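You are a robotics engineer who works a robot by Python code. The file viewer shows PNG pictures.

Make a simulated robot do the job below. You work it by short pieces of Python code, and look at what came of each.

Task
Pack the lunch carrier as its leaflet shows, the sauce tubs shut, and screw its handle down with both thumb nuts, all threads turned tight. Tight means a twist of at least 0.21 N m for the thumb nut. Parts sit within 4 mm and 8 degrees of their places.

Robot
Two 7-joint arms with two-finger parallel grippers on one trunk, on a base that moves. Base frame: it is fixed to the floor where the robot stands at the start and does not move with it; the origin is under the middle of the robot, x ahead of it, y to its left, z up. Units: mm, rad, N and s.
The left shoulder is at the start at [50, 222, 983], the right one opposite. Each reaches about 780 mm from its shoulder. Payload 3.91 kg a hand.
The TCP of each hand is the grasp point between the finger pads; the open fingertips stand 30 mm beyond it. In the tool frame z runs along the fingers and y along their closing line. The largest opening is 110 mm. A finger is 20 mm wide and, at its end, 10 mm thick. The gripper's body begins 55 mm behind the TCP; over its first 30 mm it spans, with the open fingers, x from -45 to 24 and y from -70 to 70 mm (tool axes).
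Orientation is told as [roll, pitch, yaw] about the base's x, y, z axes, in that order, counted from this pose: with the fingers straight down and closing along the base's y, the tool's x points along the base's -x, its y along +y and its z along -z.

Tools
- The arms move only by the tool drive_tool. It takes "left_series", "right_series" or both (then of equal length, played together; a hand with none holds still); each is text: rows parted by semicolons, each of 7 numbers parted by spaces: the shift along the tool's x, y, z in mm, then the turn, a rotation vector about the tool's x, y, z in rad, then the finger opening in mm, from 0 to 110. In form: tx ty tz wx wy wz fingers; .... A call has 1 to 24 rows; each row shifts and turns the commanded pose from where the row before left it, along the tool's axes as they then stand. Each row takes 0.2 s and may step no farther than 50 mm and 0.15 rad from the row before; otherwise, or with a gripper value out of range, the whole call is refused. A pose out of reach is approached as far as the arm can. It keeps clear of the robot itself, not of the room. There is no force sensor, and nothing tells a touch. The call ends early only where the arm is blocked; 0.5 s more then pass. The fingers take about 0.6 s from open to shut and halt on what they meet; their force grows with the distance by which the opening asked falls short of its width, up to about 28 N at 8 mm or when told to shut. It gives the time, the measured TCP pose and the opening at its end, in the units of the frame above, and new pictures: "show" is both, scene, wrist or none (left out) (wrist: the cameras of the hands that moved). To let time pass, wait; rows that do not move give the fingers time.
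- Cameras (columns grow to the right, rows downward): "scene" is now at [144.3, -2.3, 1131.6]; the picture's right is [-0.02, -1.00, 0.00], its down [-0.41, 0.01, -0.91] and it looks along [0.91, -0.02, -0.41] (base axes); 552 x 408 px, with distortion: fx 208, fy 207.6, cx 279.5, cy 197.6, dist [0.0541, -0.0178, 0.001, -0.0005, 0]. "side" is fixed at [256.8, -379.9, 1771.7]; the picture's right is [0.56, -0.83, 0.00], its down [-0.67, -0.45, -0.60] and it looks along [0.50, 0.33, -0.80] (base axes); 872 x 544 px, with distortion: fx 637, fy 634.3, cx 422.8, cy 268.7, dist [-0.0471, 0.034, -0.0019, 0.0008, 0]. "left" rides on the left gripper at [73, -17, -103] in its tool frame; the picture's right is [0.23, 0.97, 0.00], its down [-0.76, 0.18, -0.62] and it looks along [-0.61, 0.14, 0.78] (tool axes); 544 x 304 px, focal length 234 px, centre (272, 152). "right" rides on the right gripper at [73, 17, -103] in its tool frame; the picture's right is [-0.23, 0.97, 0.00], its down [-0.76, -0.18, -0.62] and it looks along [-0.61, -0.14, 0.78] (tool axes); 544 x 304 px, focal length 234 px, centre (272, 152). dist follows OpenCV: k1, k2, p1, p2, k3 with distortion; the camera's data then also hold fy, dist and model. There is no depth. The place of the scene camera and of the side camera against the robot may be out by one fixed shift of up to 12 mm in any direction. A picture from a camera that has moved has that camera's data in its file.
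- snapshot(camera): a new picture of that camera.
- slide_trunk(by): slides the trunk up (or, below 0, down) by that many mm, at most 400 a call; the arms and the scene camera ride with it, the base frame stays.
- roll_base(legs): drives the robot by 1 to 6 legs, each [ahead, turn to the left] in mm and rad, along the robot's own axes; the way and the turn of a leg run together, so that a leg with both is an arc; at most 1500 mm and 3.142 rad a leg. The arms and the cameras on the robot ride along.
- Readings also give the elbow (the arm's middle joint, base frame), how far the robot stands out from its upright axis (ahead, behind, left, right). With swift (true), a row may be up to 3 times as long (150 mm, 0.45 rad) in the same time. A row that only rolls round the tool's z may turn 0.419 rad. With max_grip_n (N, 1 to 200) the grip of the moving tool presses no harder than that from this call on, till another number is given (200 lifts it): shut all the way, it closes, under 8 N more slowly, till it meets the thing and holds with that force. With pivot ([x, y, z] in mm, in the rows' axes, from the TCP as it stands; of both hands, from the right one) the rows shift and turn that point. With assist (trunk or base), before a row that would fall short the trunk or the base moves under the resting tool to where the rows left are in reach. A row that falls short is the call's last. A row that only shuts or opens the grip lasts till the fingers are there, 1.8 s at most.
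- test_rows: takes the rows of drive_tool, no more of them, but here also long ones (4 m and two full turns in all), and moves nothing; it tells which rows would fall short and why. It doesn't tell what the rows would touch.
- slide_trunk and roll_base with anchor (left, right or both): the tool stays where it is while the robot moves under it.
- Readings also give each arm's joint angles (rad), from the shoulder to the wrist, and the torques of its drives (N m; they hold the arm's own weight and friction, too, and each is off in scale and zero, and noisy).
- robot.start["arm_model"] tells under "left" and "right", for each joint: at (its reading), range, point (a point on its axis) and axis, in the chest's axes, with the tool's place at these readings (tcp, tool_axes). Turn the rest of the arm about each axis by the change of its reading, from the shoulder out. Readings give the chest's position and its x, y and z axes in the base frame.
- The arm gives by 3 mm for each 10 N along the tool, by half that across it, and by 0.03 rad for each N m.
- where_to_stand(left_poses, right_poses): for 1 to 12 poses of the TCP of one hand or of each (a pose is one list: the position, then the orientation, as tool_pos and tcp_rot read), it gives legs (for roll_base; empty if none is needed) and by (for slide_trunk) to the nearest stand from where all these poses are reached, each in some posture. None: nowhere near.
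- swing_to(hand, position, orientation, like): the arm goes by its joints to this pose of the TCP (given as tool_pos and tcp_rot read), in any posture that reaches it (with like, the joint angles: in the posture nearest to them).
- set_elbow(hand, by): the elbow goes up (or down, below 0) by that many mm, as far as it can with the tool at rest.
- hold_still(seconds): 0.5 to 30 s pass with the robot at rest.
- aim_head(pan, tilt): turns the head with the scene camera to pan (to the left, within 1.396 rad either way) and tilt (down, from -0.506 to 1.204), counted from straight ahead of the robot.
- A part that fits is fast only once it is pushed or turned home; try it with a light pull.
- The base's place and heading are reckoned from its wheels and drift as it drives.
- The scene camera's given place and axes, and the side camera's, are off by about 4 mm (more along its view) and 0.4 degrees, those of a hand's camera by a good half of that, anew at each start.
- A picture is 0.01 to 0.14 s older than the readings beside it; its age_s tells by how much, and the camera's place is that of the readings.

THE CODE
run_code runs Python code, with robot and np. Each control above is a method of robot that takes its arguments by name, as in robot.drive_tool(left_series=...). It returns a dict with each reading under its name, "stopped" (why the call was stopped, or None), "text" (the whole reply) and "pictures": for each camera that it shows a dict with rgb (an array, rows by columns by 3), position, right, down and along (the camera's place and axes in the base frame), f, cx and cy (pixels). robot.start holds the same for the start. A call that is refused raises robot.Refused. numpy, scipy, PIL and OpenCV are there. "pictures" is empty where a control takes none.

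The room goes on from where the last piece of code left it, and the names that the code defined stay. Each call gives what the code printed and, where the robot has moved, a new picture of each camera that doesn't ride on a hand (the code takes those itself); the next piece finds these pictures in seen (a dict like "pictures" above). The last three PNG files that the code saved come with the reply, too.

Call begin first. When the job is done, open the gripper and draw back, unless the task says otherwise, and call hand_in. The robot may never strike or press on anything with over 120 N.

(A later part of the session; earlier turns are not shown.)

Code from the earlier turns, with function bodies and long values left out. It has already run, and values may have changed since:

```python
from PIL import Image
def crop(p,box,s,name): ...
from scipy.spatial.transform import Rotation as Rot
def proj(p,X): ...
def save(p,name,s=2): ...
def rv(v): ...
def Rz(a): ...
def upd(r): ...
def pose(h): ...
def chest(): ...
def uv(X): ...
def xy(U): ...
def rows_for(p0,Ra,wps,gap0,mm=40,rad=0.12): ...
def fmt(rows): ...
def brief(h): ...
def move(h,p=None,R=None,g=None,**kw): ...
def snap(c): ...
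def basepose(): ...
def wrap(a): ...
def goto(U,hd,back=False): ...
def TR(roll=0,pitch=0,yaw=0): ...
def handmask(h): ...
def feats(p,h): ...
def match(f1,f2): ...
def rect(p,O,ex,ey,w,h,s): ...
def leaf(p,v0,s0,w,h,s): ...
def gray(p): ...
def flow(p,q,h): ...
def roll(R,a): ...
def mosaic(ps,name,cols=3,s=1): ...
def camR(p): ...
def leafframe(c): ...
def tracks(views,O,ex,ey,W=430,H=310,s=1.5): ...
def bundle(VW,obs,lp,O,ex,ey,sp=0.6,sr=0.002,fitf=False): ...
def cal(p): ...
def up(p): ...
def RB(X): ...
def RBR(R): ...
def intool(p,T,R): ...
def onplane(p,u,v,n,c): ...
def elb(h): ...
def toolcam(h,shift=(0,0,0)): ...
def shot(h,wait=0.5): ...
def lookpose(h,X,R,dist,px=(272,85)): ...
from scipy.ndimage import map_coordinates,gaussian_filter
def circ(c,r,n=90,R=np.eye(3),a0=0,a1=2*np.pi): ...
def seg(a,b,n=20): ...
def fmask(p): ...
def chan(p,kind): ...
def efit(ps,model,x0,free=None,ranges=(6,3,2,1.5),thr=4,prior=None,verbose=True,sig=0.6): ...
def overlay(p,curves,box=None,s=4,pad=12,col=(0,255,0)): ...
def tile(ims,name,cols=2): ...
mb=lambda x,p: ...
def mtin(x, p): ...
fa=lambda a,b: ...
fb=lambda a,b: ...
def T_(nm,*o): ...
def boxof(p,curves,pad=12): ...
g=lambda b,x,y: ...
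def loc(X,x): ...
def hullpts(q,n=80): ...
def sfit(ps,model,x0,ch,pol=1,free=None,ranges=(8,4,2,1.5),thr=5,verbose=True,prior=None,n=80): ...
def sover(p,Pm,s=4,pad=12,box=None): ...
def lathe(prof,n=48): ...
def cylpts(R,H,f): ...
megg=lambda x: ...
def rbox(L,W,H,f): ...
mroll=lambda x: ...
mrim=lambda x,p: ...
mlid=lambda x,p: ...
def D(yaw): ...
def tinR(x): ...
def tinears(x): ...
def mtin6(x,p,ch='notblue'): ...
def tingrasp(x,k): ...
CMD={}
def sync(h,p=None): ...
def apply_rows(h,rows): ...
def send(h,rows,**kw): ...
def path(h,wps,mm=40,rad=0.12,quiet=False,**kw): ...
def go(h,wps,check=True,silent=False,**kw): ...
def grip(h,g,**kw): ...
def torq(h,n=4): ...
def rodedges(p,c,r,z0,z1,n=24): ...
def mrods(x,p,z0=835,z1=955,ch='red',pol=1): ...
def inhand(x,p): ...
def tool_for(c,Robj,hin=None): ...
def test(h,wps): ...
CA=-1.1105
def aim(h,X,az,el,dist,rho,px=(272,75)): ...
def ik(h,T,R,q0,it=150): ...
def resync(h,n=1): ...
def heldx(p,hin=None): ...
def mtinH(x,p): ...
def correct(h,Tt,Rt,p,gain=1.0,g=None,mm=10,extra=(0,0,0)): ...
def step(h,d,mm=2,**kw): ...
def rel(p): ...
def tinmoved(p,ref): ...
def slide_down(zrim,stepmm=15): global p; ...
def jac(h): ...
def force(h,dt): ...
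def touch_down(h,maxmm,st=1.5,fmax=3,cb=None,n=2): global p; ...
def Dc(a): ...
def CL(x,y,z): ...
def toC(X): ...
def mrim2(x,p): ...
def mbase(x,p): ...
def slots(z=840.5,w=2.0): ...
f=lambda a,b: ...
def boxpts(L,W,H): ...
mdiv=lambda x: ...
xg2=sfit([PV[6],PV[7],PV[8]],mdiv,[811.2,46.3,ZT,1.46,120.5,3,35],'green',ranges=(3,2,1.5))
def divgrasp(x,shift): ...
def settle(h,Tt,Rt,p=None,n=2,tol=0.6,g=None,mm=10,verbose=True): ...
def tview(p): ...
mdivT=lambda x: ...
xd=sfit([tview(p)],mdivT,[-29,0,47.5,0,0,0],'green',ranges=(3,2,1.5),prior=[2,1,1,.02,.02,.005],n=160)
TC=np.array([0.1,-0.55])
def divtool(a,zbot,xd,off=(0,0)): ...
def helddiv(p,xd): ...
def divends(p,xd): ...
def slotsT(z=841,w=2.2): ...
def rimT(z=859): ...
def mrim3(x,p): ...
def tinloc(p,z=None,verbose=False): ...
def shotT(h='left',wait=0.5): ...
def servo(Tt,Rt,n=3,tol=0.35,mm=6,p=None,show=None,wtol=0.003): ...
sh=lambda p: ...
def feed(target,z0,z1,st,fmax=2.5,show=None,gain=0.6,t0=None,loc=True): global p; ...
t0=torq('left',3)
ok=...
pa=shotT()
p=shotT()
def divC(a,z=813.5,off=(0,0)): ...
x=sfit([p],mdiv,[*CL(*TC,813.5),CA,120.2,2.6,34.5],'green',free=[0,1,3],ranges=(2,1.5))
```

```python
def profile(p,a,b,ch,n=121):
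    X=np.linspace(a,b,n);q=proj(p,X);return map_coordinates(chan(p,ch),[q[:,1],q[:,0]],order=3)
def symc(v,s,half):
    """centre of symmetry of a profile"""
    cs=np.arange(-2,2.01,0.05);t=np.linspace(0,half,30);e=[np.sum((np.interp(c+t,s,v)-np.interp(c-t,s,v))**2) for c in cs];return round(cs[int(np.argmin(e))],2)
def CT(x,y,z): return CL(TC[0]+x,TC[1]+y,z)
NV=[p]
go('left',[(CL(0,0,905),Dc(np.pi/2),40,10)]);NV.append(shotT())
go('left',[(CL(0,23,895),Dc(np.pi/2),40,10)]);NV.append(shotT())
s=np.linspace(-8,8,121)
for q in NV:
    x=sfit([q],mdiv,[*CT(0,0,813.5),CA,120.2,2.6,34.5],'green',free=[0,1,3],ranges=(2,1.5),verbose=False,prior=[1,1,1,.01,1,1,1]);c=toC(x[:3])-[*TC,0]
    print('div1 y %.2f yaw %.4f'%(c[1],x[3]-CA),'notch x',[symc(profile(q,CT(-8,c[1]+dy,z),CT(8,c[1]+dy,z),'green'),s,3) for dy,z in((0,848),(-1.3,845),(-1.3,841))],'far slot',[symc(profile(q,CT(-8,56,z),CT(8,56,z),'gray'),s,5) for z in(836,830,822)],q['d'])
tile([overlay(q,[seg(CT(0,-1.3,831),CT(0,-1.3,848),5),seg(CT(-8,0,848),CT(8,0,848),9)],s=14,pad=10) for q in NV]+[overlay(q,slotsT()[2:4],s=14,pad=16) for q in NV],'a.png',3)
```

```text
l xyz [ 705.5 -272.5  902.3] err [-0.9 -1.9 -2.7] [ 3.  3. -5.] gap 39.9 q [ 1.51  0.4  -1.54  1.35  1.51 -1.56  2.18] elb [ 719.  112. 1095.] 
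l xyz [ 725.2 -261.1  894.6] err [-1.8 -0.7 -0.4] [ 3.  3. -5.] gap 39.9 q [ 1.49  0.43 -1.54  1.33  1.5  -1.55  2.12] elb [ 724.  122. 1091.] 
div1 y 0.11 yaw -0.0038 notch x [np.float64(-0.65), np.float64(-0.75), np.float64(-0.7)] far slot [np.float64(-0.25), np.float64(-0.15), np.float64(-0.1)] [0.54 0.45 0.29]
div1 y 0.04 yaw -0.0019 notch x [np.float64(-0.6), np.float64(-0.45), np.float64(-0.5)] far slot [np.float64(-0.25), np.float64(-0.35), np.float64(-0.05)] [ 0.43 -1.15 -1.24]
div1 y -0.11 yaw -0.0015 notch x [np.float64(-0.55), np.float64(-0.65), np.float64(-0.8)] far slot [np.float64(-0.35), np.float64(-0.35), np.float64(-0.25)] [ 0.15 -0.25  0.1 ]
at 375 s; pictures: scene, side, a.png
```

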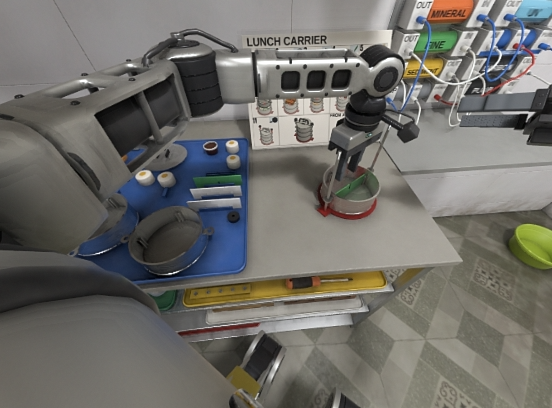

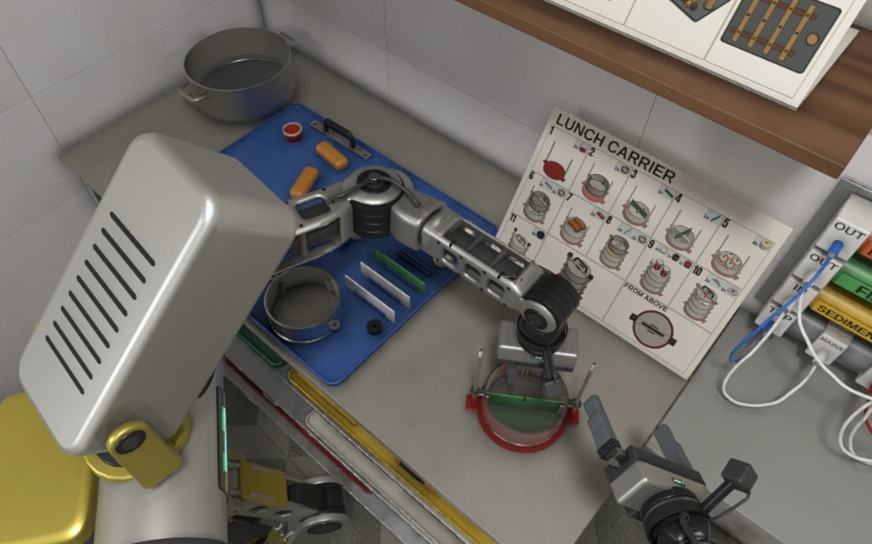

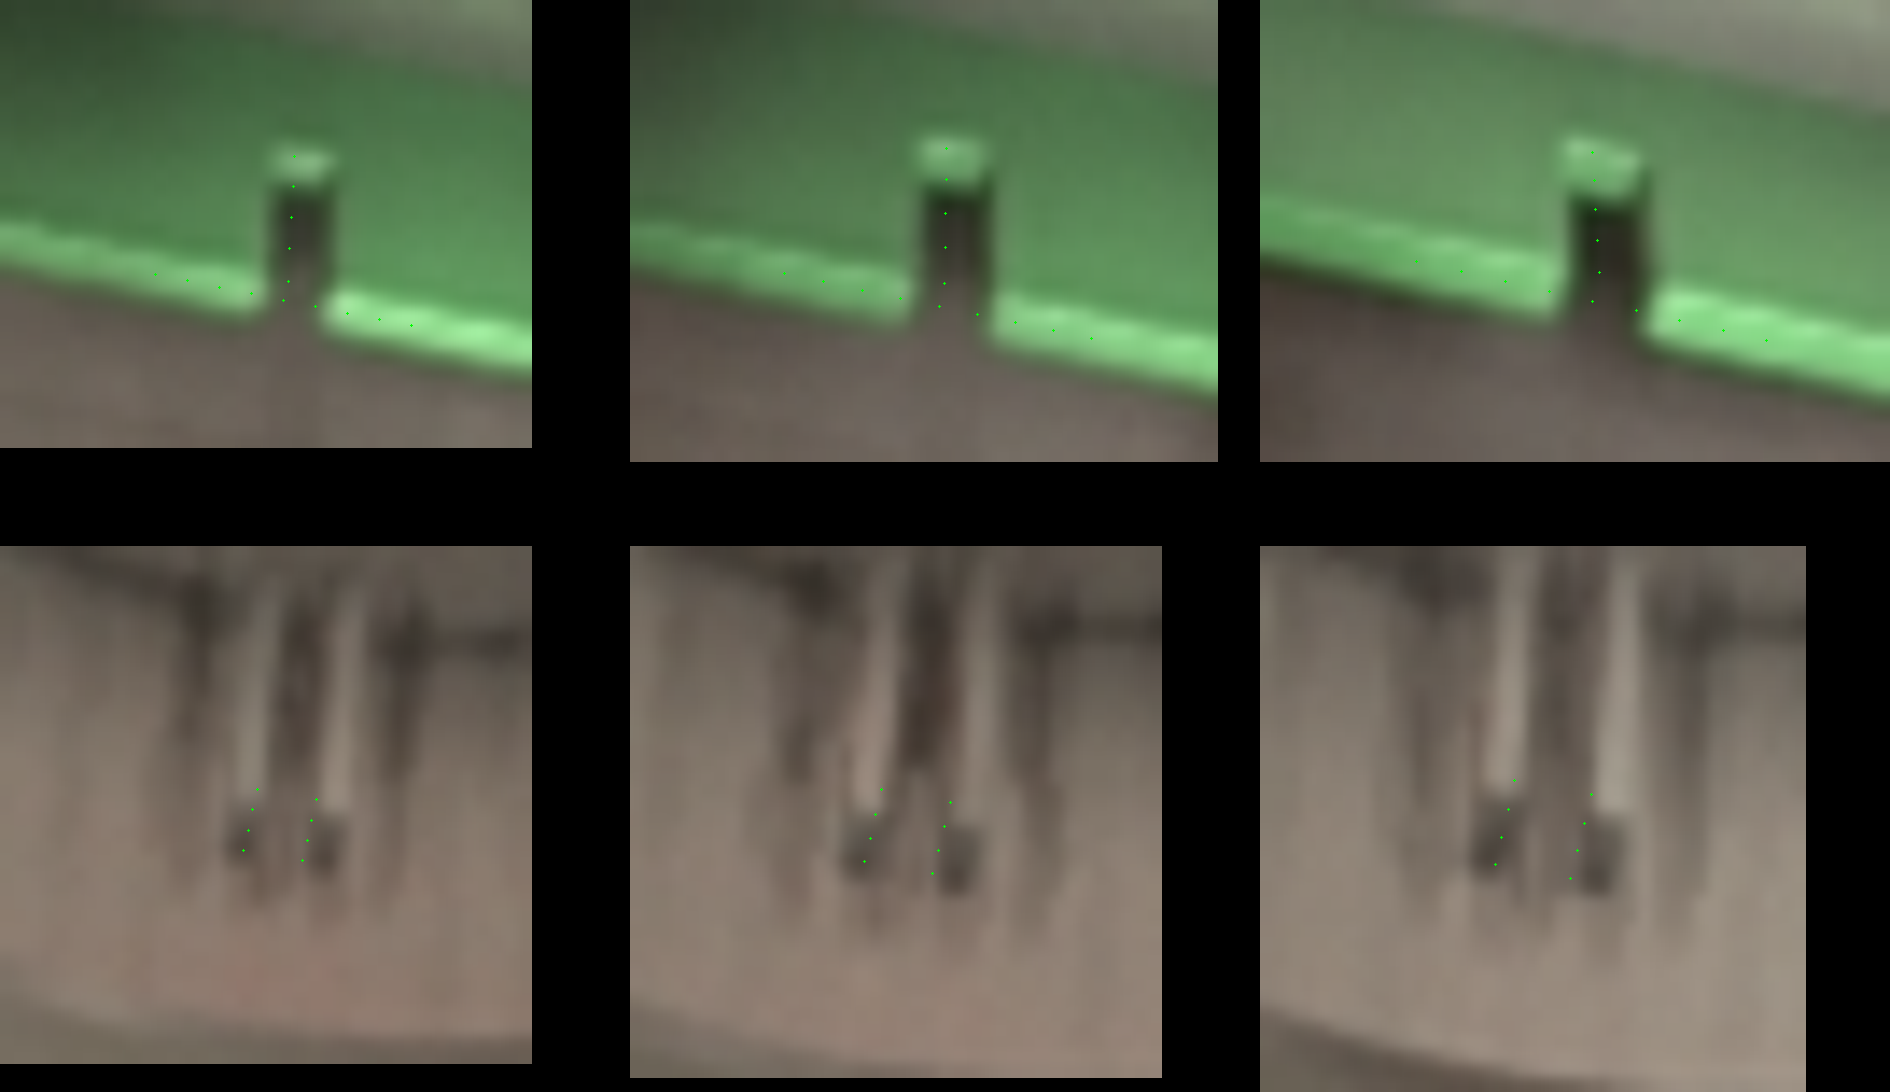

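```python
def pick_div(xg,shift,ch='green',pol=1):
    global p
    G,Rg=divgrasp(xg,shift)
    go('left',[(xy([800,60,1030]),Rg,18),(G+[0,0,940],Rg,18),(G+[0,0,880],Rg,18,20)])
    p=shot('left');x=sfit([p],mdiv,xg,ch,pol,free=[0,1,3],ranges=(3,2,1.5));pa=p
    G,Rg=divgrasp(x,shift);p=settle('left',G+[0,0,852.5],Rg,p)
    x=sfit([p],mdiv,x,ch,pol,free=[0,1],ranges=(3,2,1.5),prior=[1,1,1,1,1,1,1]);print('in tool',p['R'].T@(x[:3]-p['T']))
    return x,pa
go('left',[(CL(0,10,1030),Dc(np.pi/2),18,25)])
xg2=np.r_[xg2[:2],804.7,xg2[3],120.2,2.55,34.5]
x,pa=pick_div(xg2,-23)
tile([sover(q,mdiv(x),box=(200,0,380,200),s=5) for q in(pa,p)],'a.png')
```

```text
l xyz [ 714.  -265.4 1030.8] err [-1.3  0.8  0.8] [ 3.  3. -5.] gap 18.0 q [ 1.69  0.38 -1.42  1.29  1.62 -1.79  2.14] elb [ 716.  115. 1155.] 
l xyz [807.   24.9 879.2] err [-1.1  0.5 -0.8] [-3.  2. -1.] gap 18.0 q [ 1.32  1.37 -1.45  1.91  1.48 -1.46 -0.38] elb [ 667.  386. 1103.] 
sfit [811.175, 45.213, 804.7, 1.454, 120.2, 2.55, 34.5] n 58 med|r| 0.10 inl 1.00
settled, lacks [-0.13  0.46 -0.63] [-3.8  0.1 -0.7]
sfit [810.584, 45.228, 804.7, 1.454, 120.2, 2.55, 34.5] n 51 med|r| 0.15 inl 0.98
in tool [23.21 -0.73 48.52]
at 385 s; pictures: scene, side, a.png
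```

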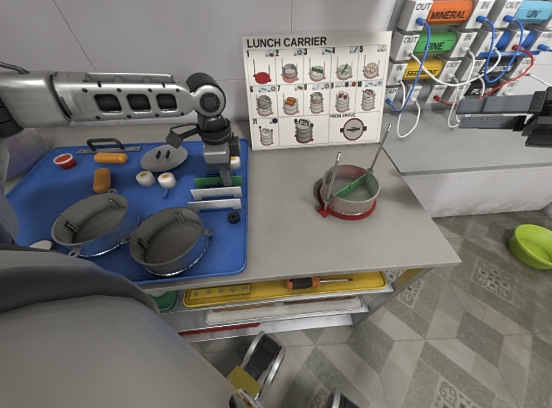

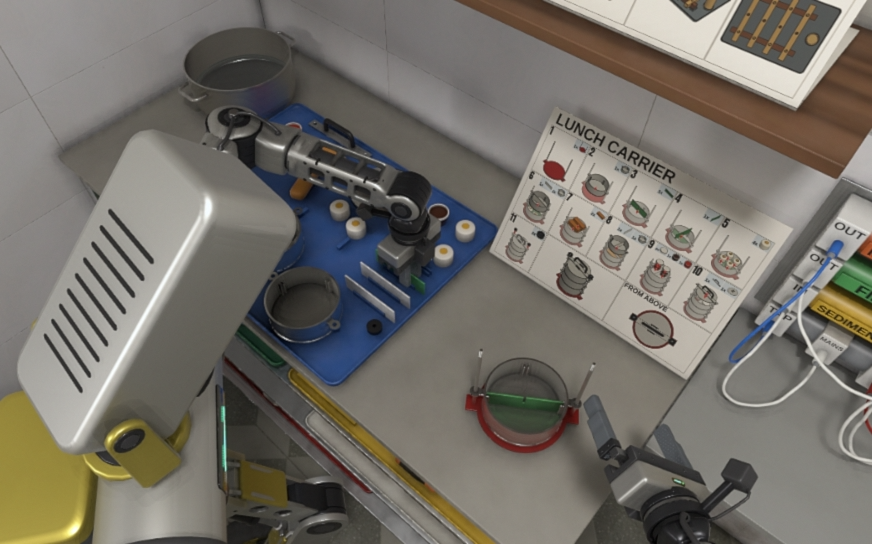

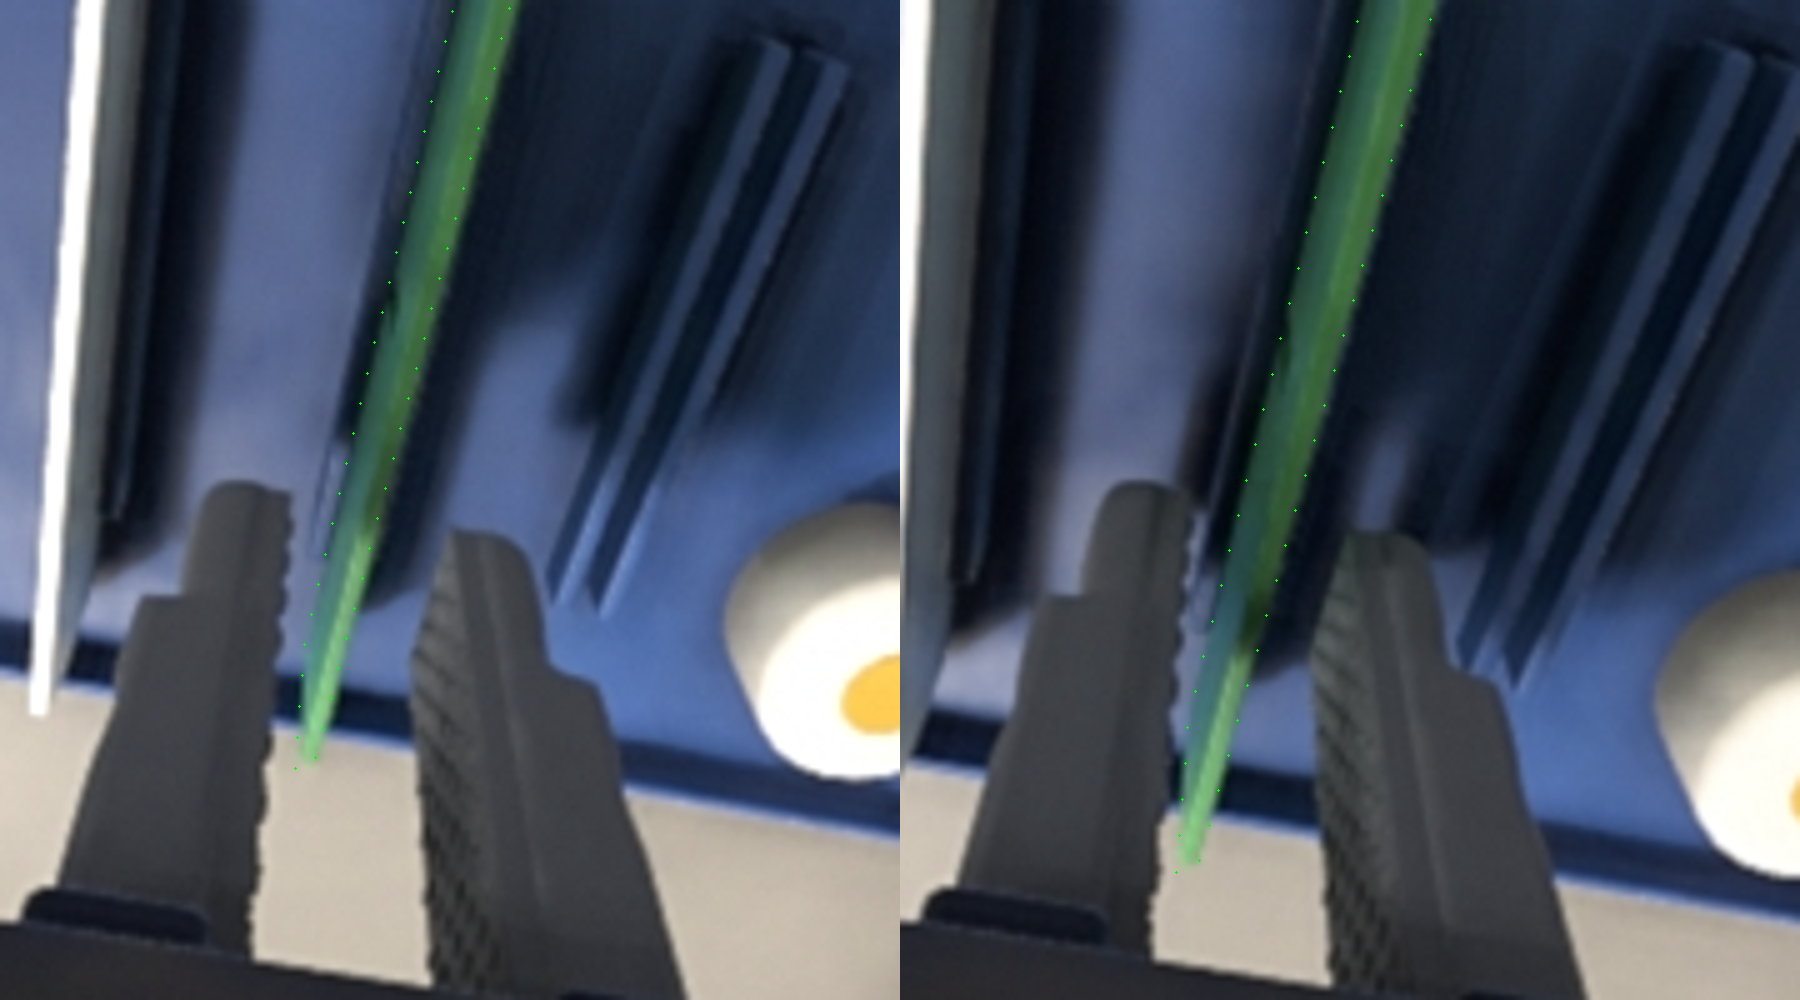

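```python
step('left',-0.7*CMD['left'][1][:,1]);t0=torq('left',2);grip('left',0);print(force('left',torq('left',2)-t0))
step('left',[0,0,14],mm=5);step('left',[0,0,40],mm=15);pb=shot('left')
xd=np.array([25,0,48,0,0,0.])
Td,Rd=divtool(np.pi/2,1000,xd)
go('left',[(np.r_[CMD['left'][0][:2],980],None,None,30),(xy([790,20,1060]),Dc(0.3),None),(Td+[0,0,10],Rd,None)])
pl_=resync('left');pr_=shot('right',0)
def notch(xd,w=1.9):
    out=[]
    for s in(-1,1): out.append(seg([xd[0]+s*w,-1.3,xd[2]],[xd[0]+s*w,-1.3,xd[2]-17.5],8))
    return out
rv_=intool(pr_,pl_['T'],pl_['R'])
tile([overlay(tview(pl_),notch(xd),box=(255,45,295,105),s=14),overlay(tview(pb),notch(xd),box=(255,45,295,105),s=14),overlay(rv_,notch(xd)+[mdivT(xd)],s=6)],'a.png',3)
```

```text
gap 1.7 
[-0.17  0.23  0.3 ]
l xyz [ 727.5 -260.5 1055.5] err [-0.8 -0.7 -2.5] [ 0.  1. -3.] gap 1.7 q [ 1.79  0.4  -1.5   1.24  1.72 -1.78  2.09] elb [ 713.  121. 1184.]
at 396 s; pictures: scene, side, a.png
```

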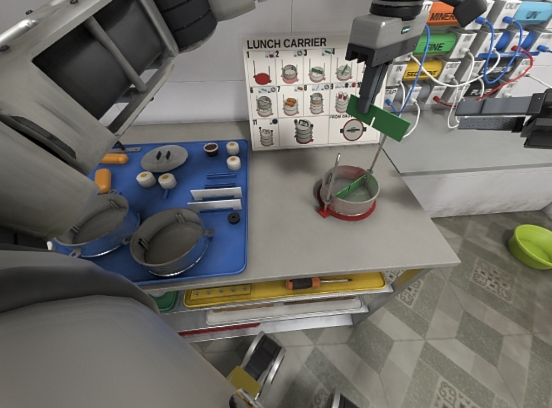

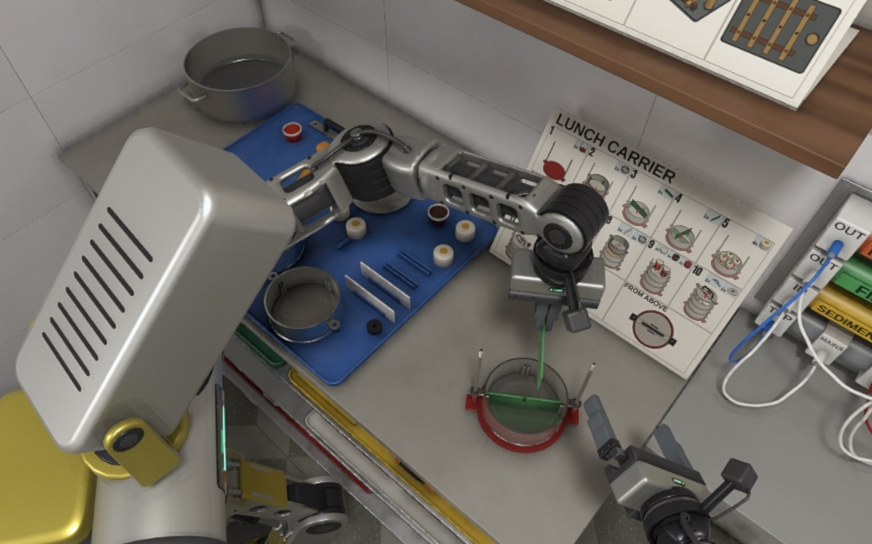

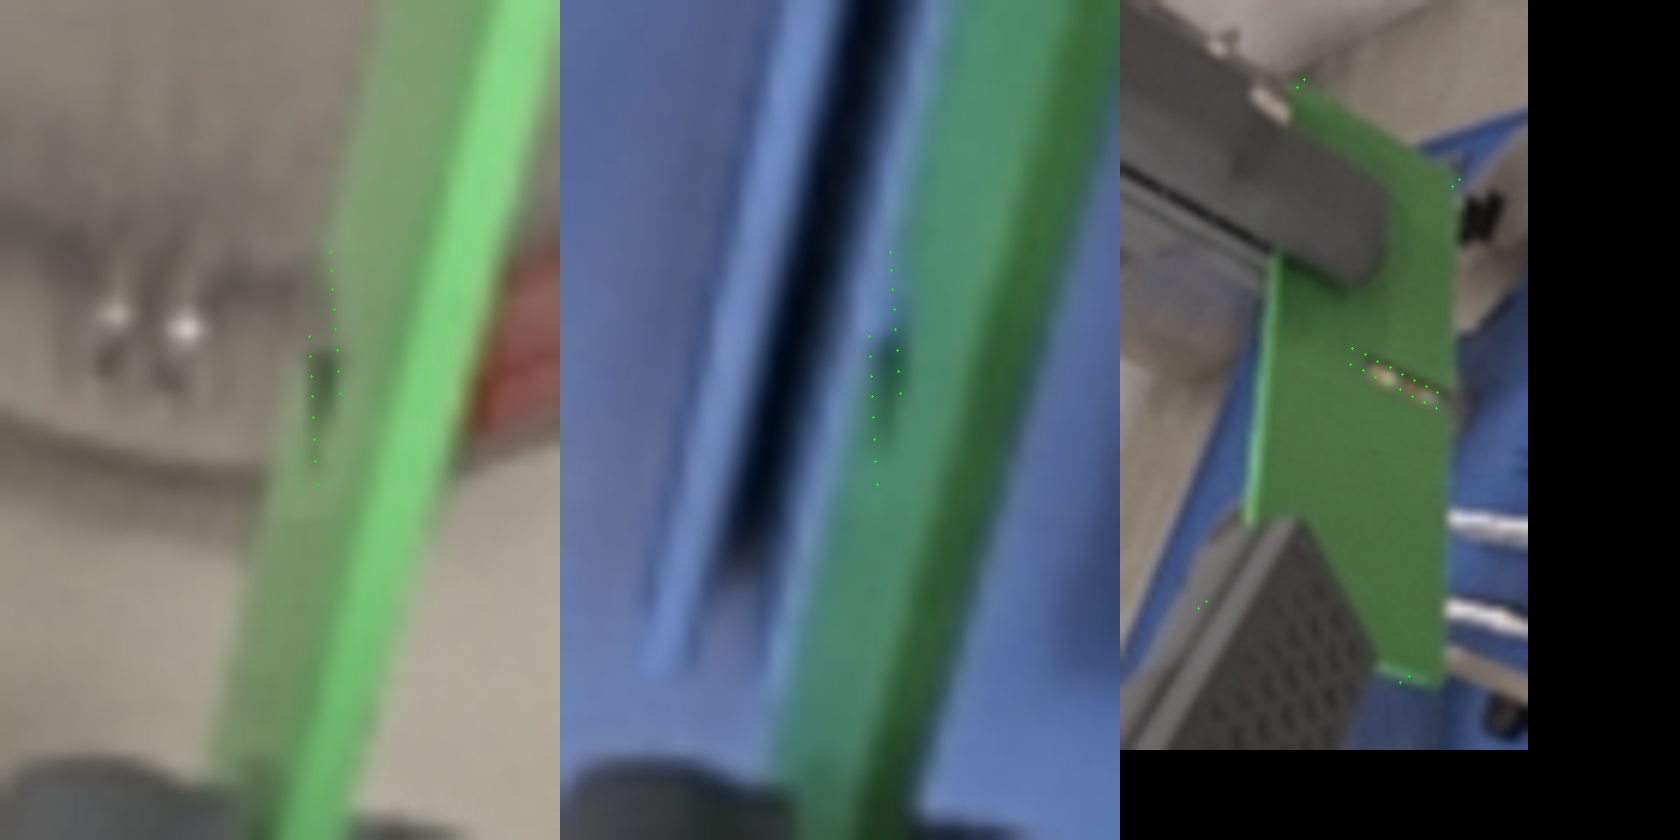

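```python
xd=np.array([24.7,0,48.2,0,0,0.])
tg=lambda z,o=(-0.4,0):divtool(np.pi/2,z,xd,o)
Td,Rd=tg(900);go('left',[(Td,Rd,None,20)])
p=servo(*tg(866),n=2,show=sh,mm=10)
p=servo(*tg(852),n=3,show=sh,p=p,mm=4)
def toolcurves(p,cs): return [(c[0]@p['R'].T+p['T'],c[1]) for c in cs]
tile([overlay(p,toolcurves(p,notch(xd))+[seg(CT(-12,y,848),CT(12,y,848),13) for y in(-1.3,1.3)],box=(245,40,305,110),s=13),overlay(p,slotsT()+rimT(),box=(150,0,440,220),s=3.6)],'a.png');crop(shot('right',0),(250,70,370,195),7,'b.png')
```

```text
l xyz [ 727.4 -259.7  947.7] err [-0.5 -0.1 -0.5] [ 1.  4. -3.] gap 1.7 q [ 1.59  0.44 -1.55  1.34  1.59 -1.61  2.12] elb [ 727.  129. 1125.] 
  lacks [  0.02   0.15 -33.64] [ 2.8 -5.4  4.3] d [ 0.24 -0.23  0.56] [ -0.78 -60.44 900.16  -0.26  59.55 899.43]
  lacks [-0.03  0.95 -0.45] [-4.7  7.5 -2.4] d [-0.07  0.35  0.46] [ -0.21 -60.52 865.71  -0.5   59.48 866.76]
  lacks [ 0.86 -0.4  -0.3 ] [ 5.3  0.9 -1.3] d [ 0.67 -0.25  0.13] [ -0.91 -59.68 866.43  -1.06  60.32 866.24]
  lacks [  0.86  -0.4  -14.3 ] [ 5.3  0.9 -1.3] d [ 0.67 -0.25  0.13] [ -0.91 -59.68 866.43  -1.06  60.32 866.24]
  lacks [-0.49  0.02 -0.22] [-1.9 -1.9 -3.9] d [-0.22 -0.7   0.6 ] [  0.31 -60.06 852.29  -0.17  59.94 852.19]
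  lacks [-0.54  0.07 -0.37] [-1.8 -1.8 -3.9] d [-0.19 -0.64  0.55] [  0.36 -60.11 852.43  -0.11  59.89 852.34]
  lacks [-0.56  0.13  0.75] [-2.6 -1.5  5.3] d [ 0.29 -0.37 -0.01] [ -0.43 -60.14 851.27   0.2   59.86 851.25]
at 404 s; pictures: scene, side, b.png
```

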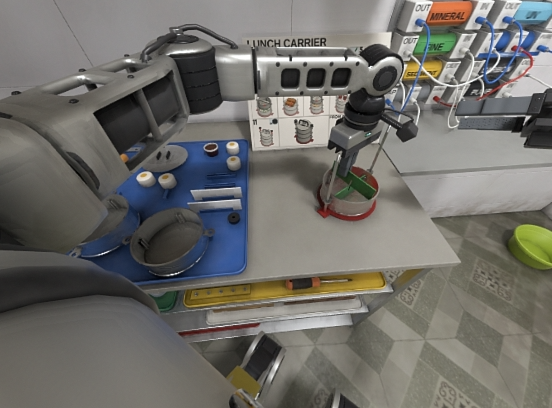

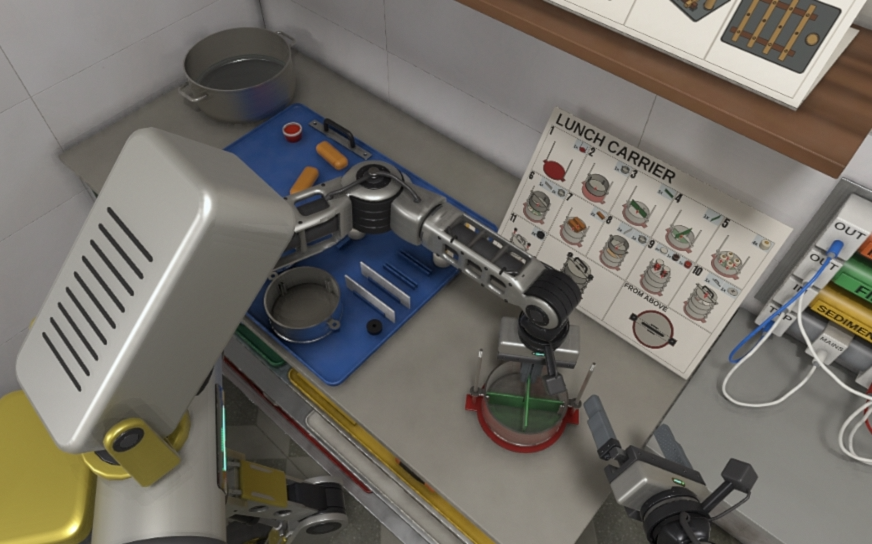

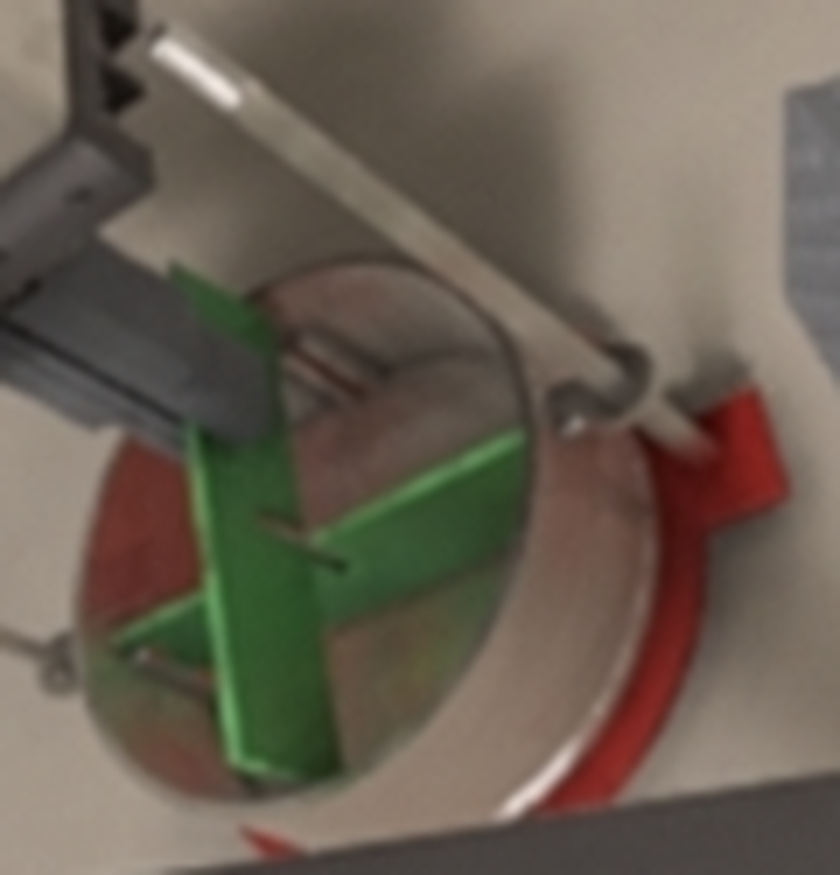

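```python
def tile(ims,name,cols=2):
    ims=list(ims);rows=[ims[i:i+cols] for i in range(0,len(ims),cols)]
    W=max(sum(i.shape[1] for i in r) for r in rows);H=sum(max(i.shape[0] for i in r) for r in rows);A=np.zeros((H,W,3),np.uint8);y=0
    for r in rows:
        x=0
        for i in r: A[y:y+i.shape[0],x:x+i.shape[1]]=i;x+=i.shape[1]
        y+=max(i.shape[0] for i in r)
    im=Image.fromarray(A)
    if max(W,H)>2000: k=2000/max(W,H);im=im.resize((int(W*k),int(H*k)),Image.LANCZOS);print('tile scaled',k)
    im.save(name)
t0=torq('left',3)
ok=feed(tg,851,824,1.5,show=sh,t0=t0,gain=0.5)
tile([overlay(p,toolcurves(p,notch(xd))+[seg(CT(-12,y,848),CT(12,y,848),13) for y in(-1.3,1.3)],box=(245,40,305,110),s=13),overlay(p,slotsT()+rimT(),box=(150,0,440,220),s=3.6)],'a.png');crop(shot('right',0),(250,70,370,195),7,'b.png')
```

```text
z 849.5 F [ 0.   0.2 -0.2] [ -1.2 -60.4 849.8  -0.6  59.6 849.8]
z 848.0 F [-0.1  0.4  0. ] [ -1.1 -59.9 847.8  -1.1  60.1 848.4]
z 846.5 F [ 0.3  0.1 -0.4] [ -0.6 -59.4 846.3  -0.5  60.6 846.9]
z 845.0 F [ 0.3  0.3 -0.2] [ -0.5 -59.4 845.6  -0.6  60.6 845.4]
z 843.5 F [ 0.1  0.1 -0.3] [ -0.3 -61.  844.4  -0.5  59.  844.1]
z 842.0 F [-0.   0.2  0.1] [ -0.3 -59.2 843.   -0.3  60.8 843.5]
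z 840.5 F [0.2 0.1 0.1] [ -0.1 -60.8 840.8  -0.1  59.2 841.4]
z 839.0 F [ 0.   0.4 -0. ] [ -0.5 -60.5 840.3  -0.3  59.5 839.4]
z 837.5 F [ 0.4  0.1 -0.4] [ -0.6 -60.3 838.5  -0.3  59.7 838.5]
z 836.0 F [ 0.1  0.3 -0.2] [ -0.5 -60.3 837.   -0.5  59.7 837. ]
z 834.5 F [ 0.1 -0.  -0.4] [  0.2 -59.5 835.1   0.1  60.5 835. ]
z 833.0 F [ 0.2  0.4 -0.2] [ -0.6 -59.6 834.1  -0.7  60.4 834.1]
z 831.5 F [ 0.2  0.3 -0.2] [ -0.6 -59.7 832.2  -0.7  60.3 831.9]
z 830.0 F [ 0.2 -0.  -0.3] [ -0.1 -59.8 830.3  -0.3  60.2 830.7]
z 828.5 F [-0.   0.4 -0.1] [ -0.2 -59.9 829.   -0.1  60.1 829.8]
z 827.0 F [ 0.3  0.6 -0.2] [ -0.1 -60.4 828.1  -0.1  59.6 827.8]
z 825.5 F [ 0.3  0.3 -0.3] [ -0.2 -60.5 826.5  -0.1  59.5 826.2]
z 824.0 F [ 0.6  0.4 -0.1] [ -0.6 -59.8 825.2  -0.8  60.2 824.7]
at 433 s; pictures: scene, side, a.png, b.png
```

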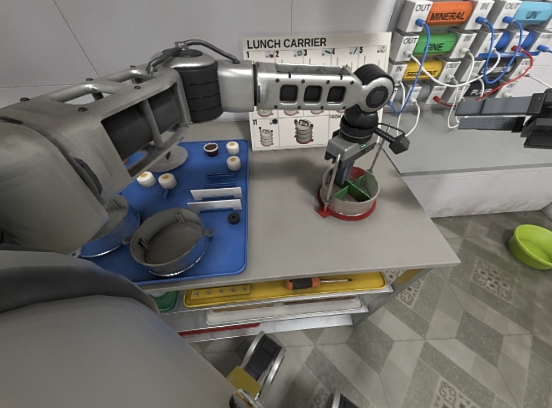

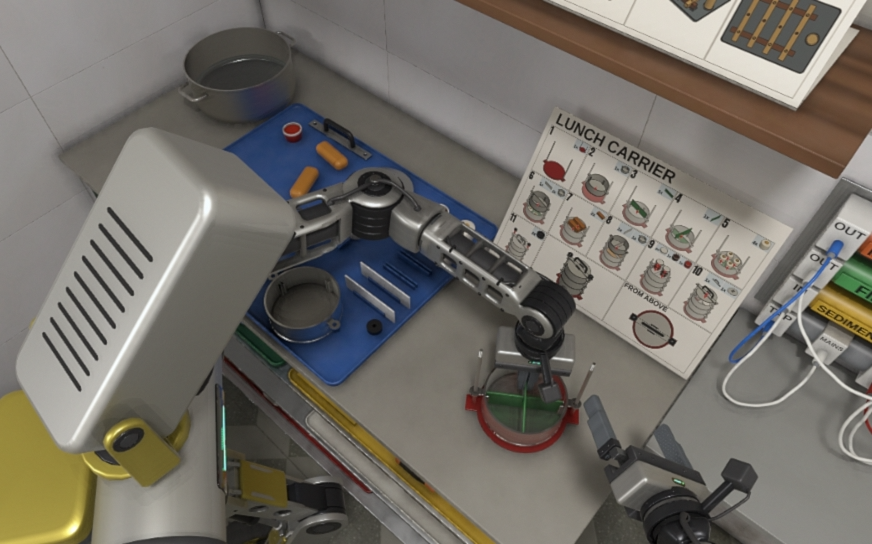

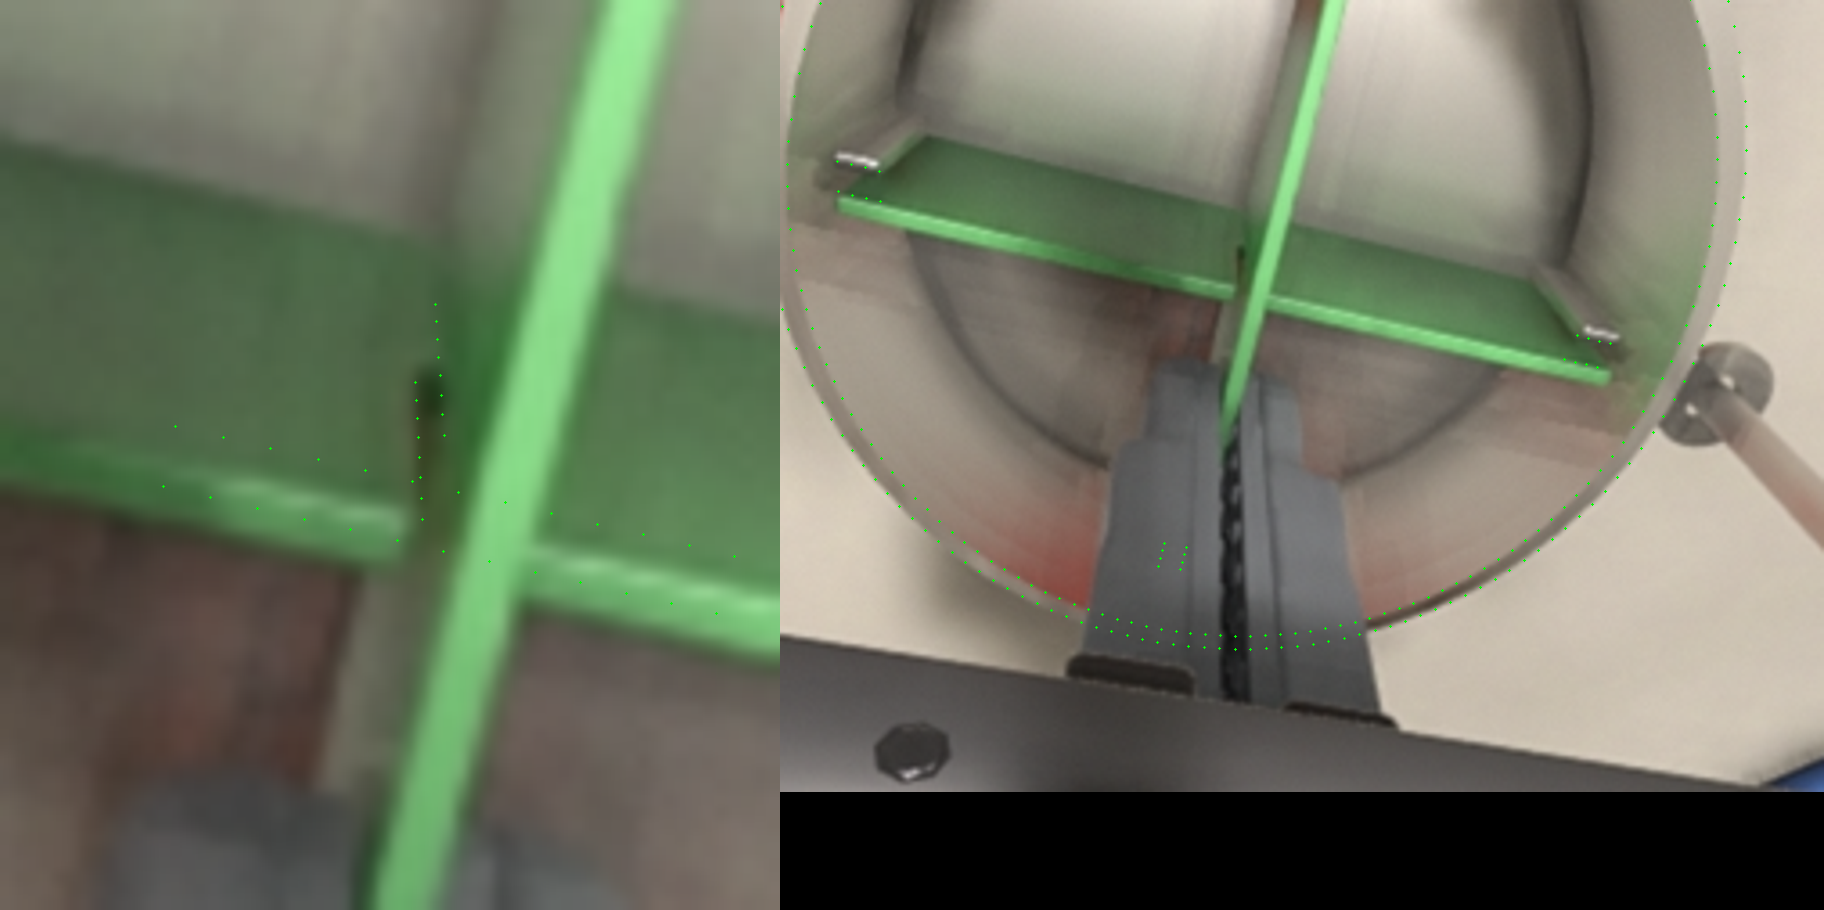

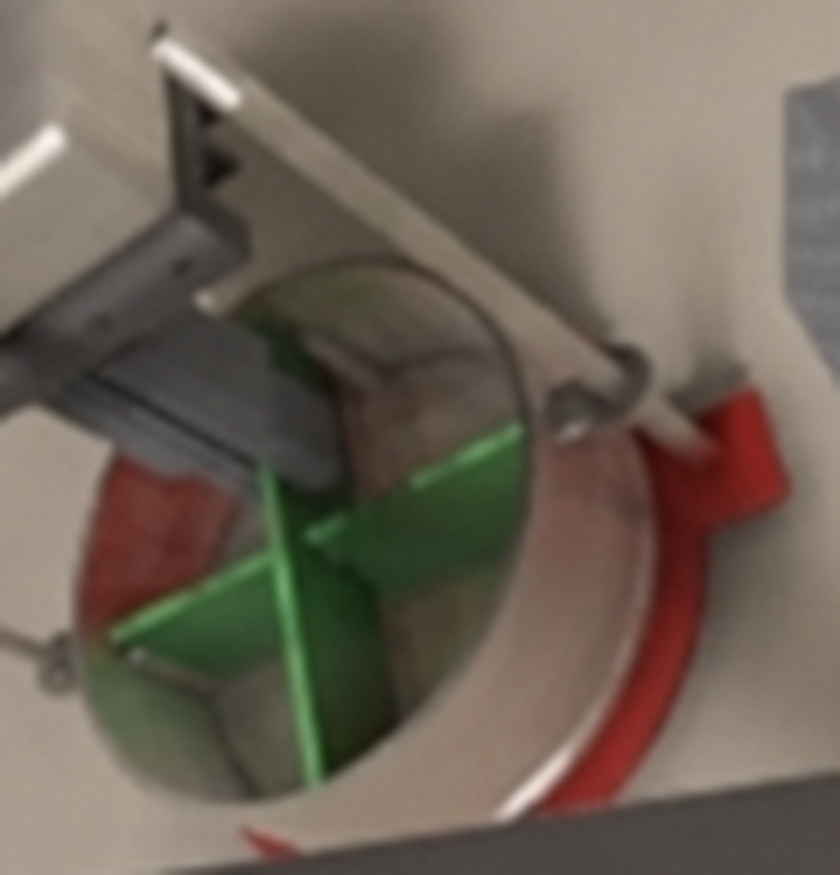

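```python
ok=feed(tg,824,816,2.7,show=sh,t0=t0,gain=0.3)
if ok: ok=feed(tg,816,808,1.2,show=sh,t0=t0,gain=0.3)
zb=divends(p,xd)[:,2].mean();print(zb)
if zb<815.5:
    step('left',[0,0,0.6]);grip('left',14)
    go('left',[(CMD['left'][0]+[0,0,30],None,None,8),(CMD['left'][0]+[0,0,60],None,None,15),(CL(0,0,935),None,50,15)]);p=shotT()
    cross=[seg(CT(-60,0,848),CT(60,0,848),21),seg(CT(0,-60,848),CT(0,60,848),21)]
    tile([overlay(p,cross+rimT(),box=(150,0,420,180),s=5)],'a.png');crop(shot('right',0),(250,70,370,195),7,'b.png')
```

```text
z 821.3 F [ 0.3  0.1 -0.1] [ -0.2 -60.  822.2  -0.2  60.  821.9]
z 818.6 F [ 0.2  0.4 -0.3] [ -0.1 -60.1 819.9  -0.3  59.9 819.4]
z 816.0 F [0.1 0.2 4.3] [ -0.  -60.4 818.7   0.2  59.6 818.5]
818.6343470717417
at 439 s; pictures: scene, side
```

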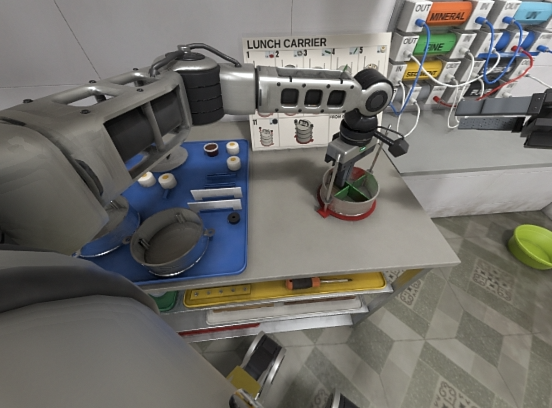

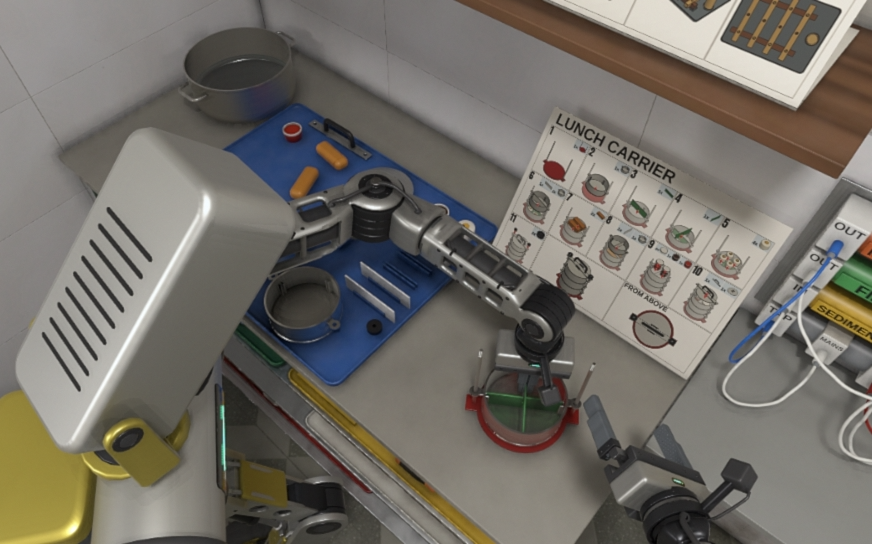

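```python
pr_=shot('right',0)
xx=sfit([tview(p)],mdivT,xd,'green',ranges=(2,1.5),prior=[2,1,1,.05,.05,.005],n=160)
tile([overlay(p,[seg(CT(-60,0,z),CT(60,0,z),41) for z in(848,)]+[seg(CT(-56,-1.3,813.5),CT(56,-1.3,813.5),41)]+rimT(),box=(140,0,440,200),s=6)],'a.png')
Pm=helddiv(p,xd)
tile([overlay(pr_,[seg(Pm[1],Pm[5],13),seg(Pm[0],Pm[4],13),seg(CT(-60,0,848),CT(60,0,848),13)]+rimT(),box=(255,100,350,195),s=12)],'b.png')
```

```text
sfit [24.7, -0.079, 48.208, -0.008, -0.001, -0.0] n 38 med|r| 0.24 inl 0.95
at 439 s; pictures: a.png, b.png
```

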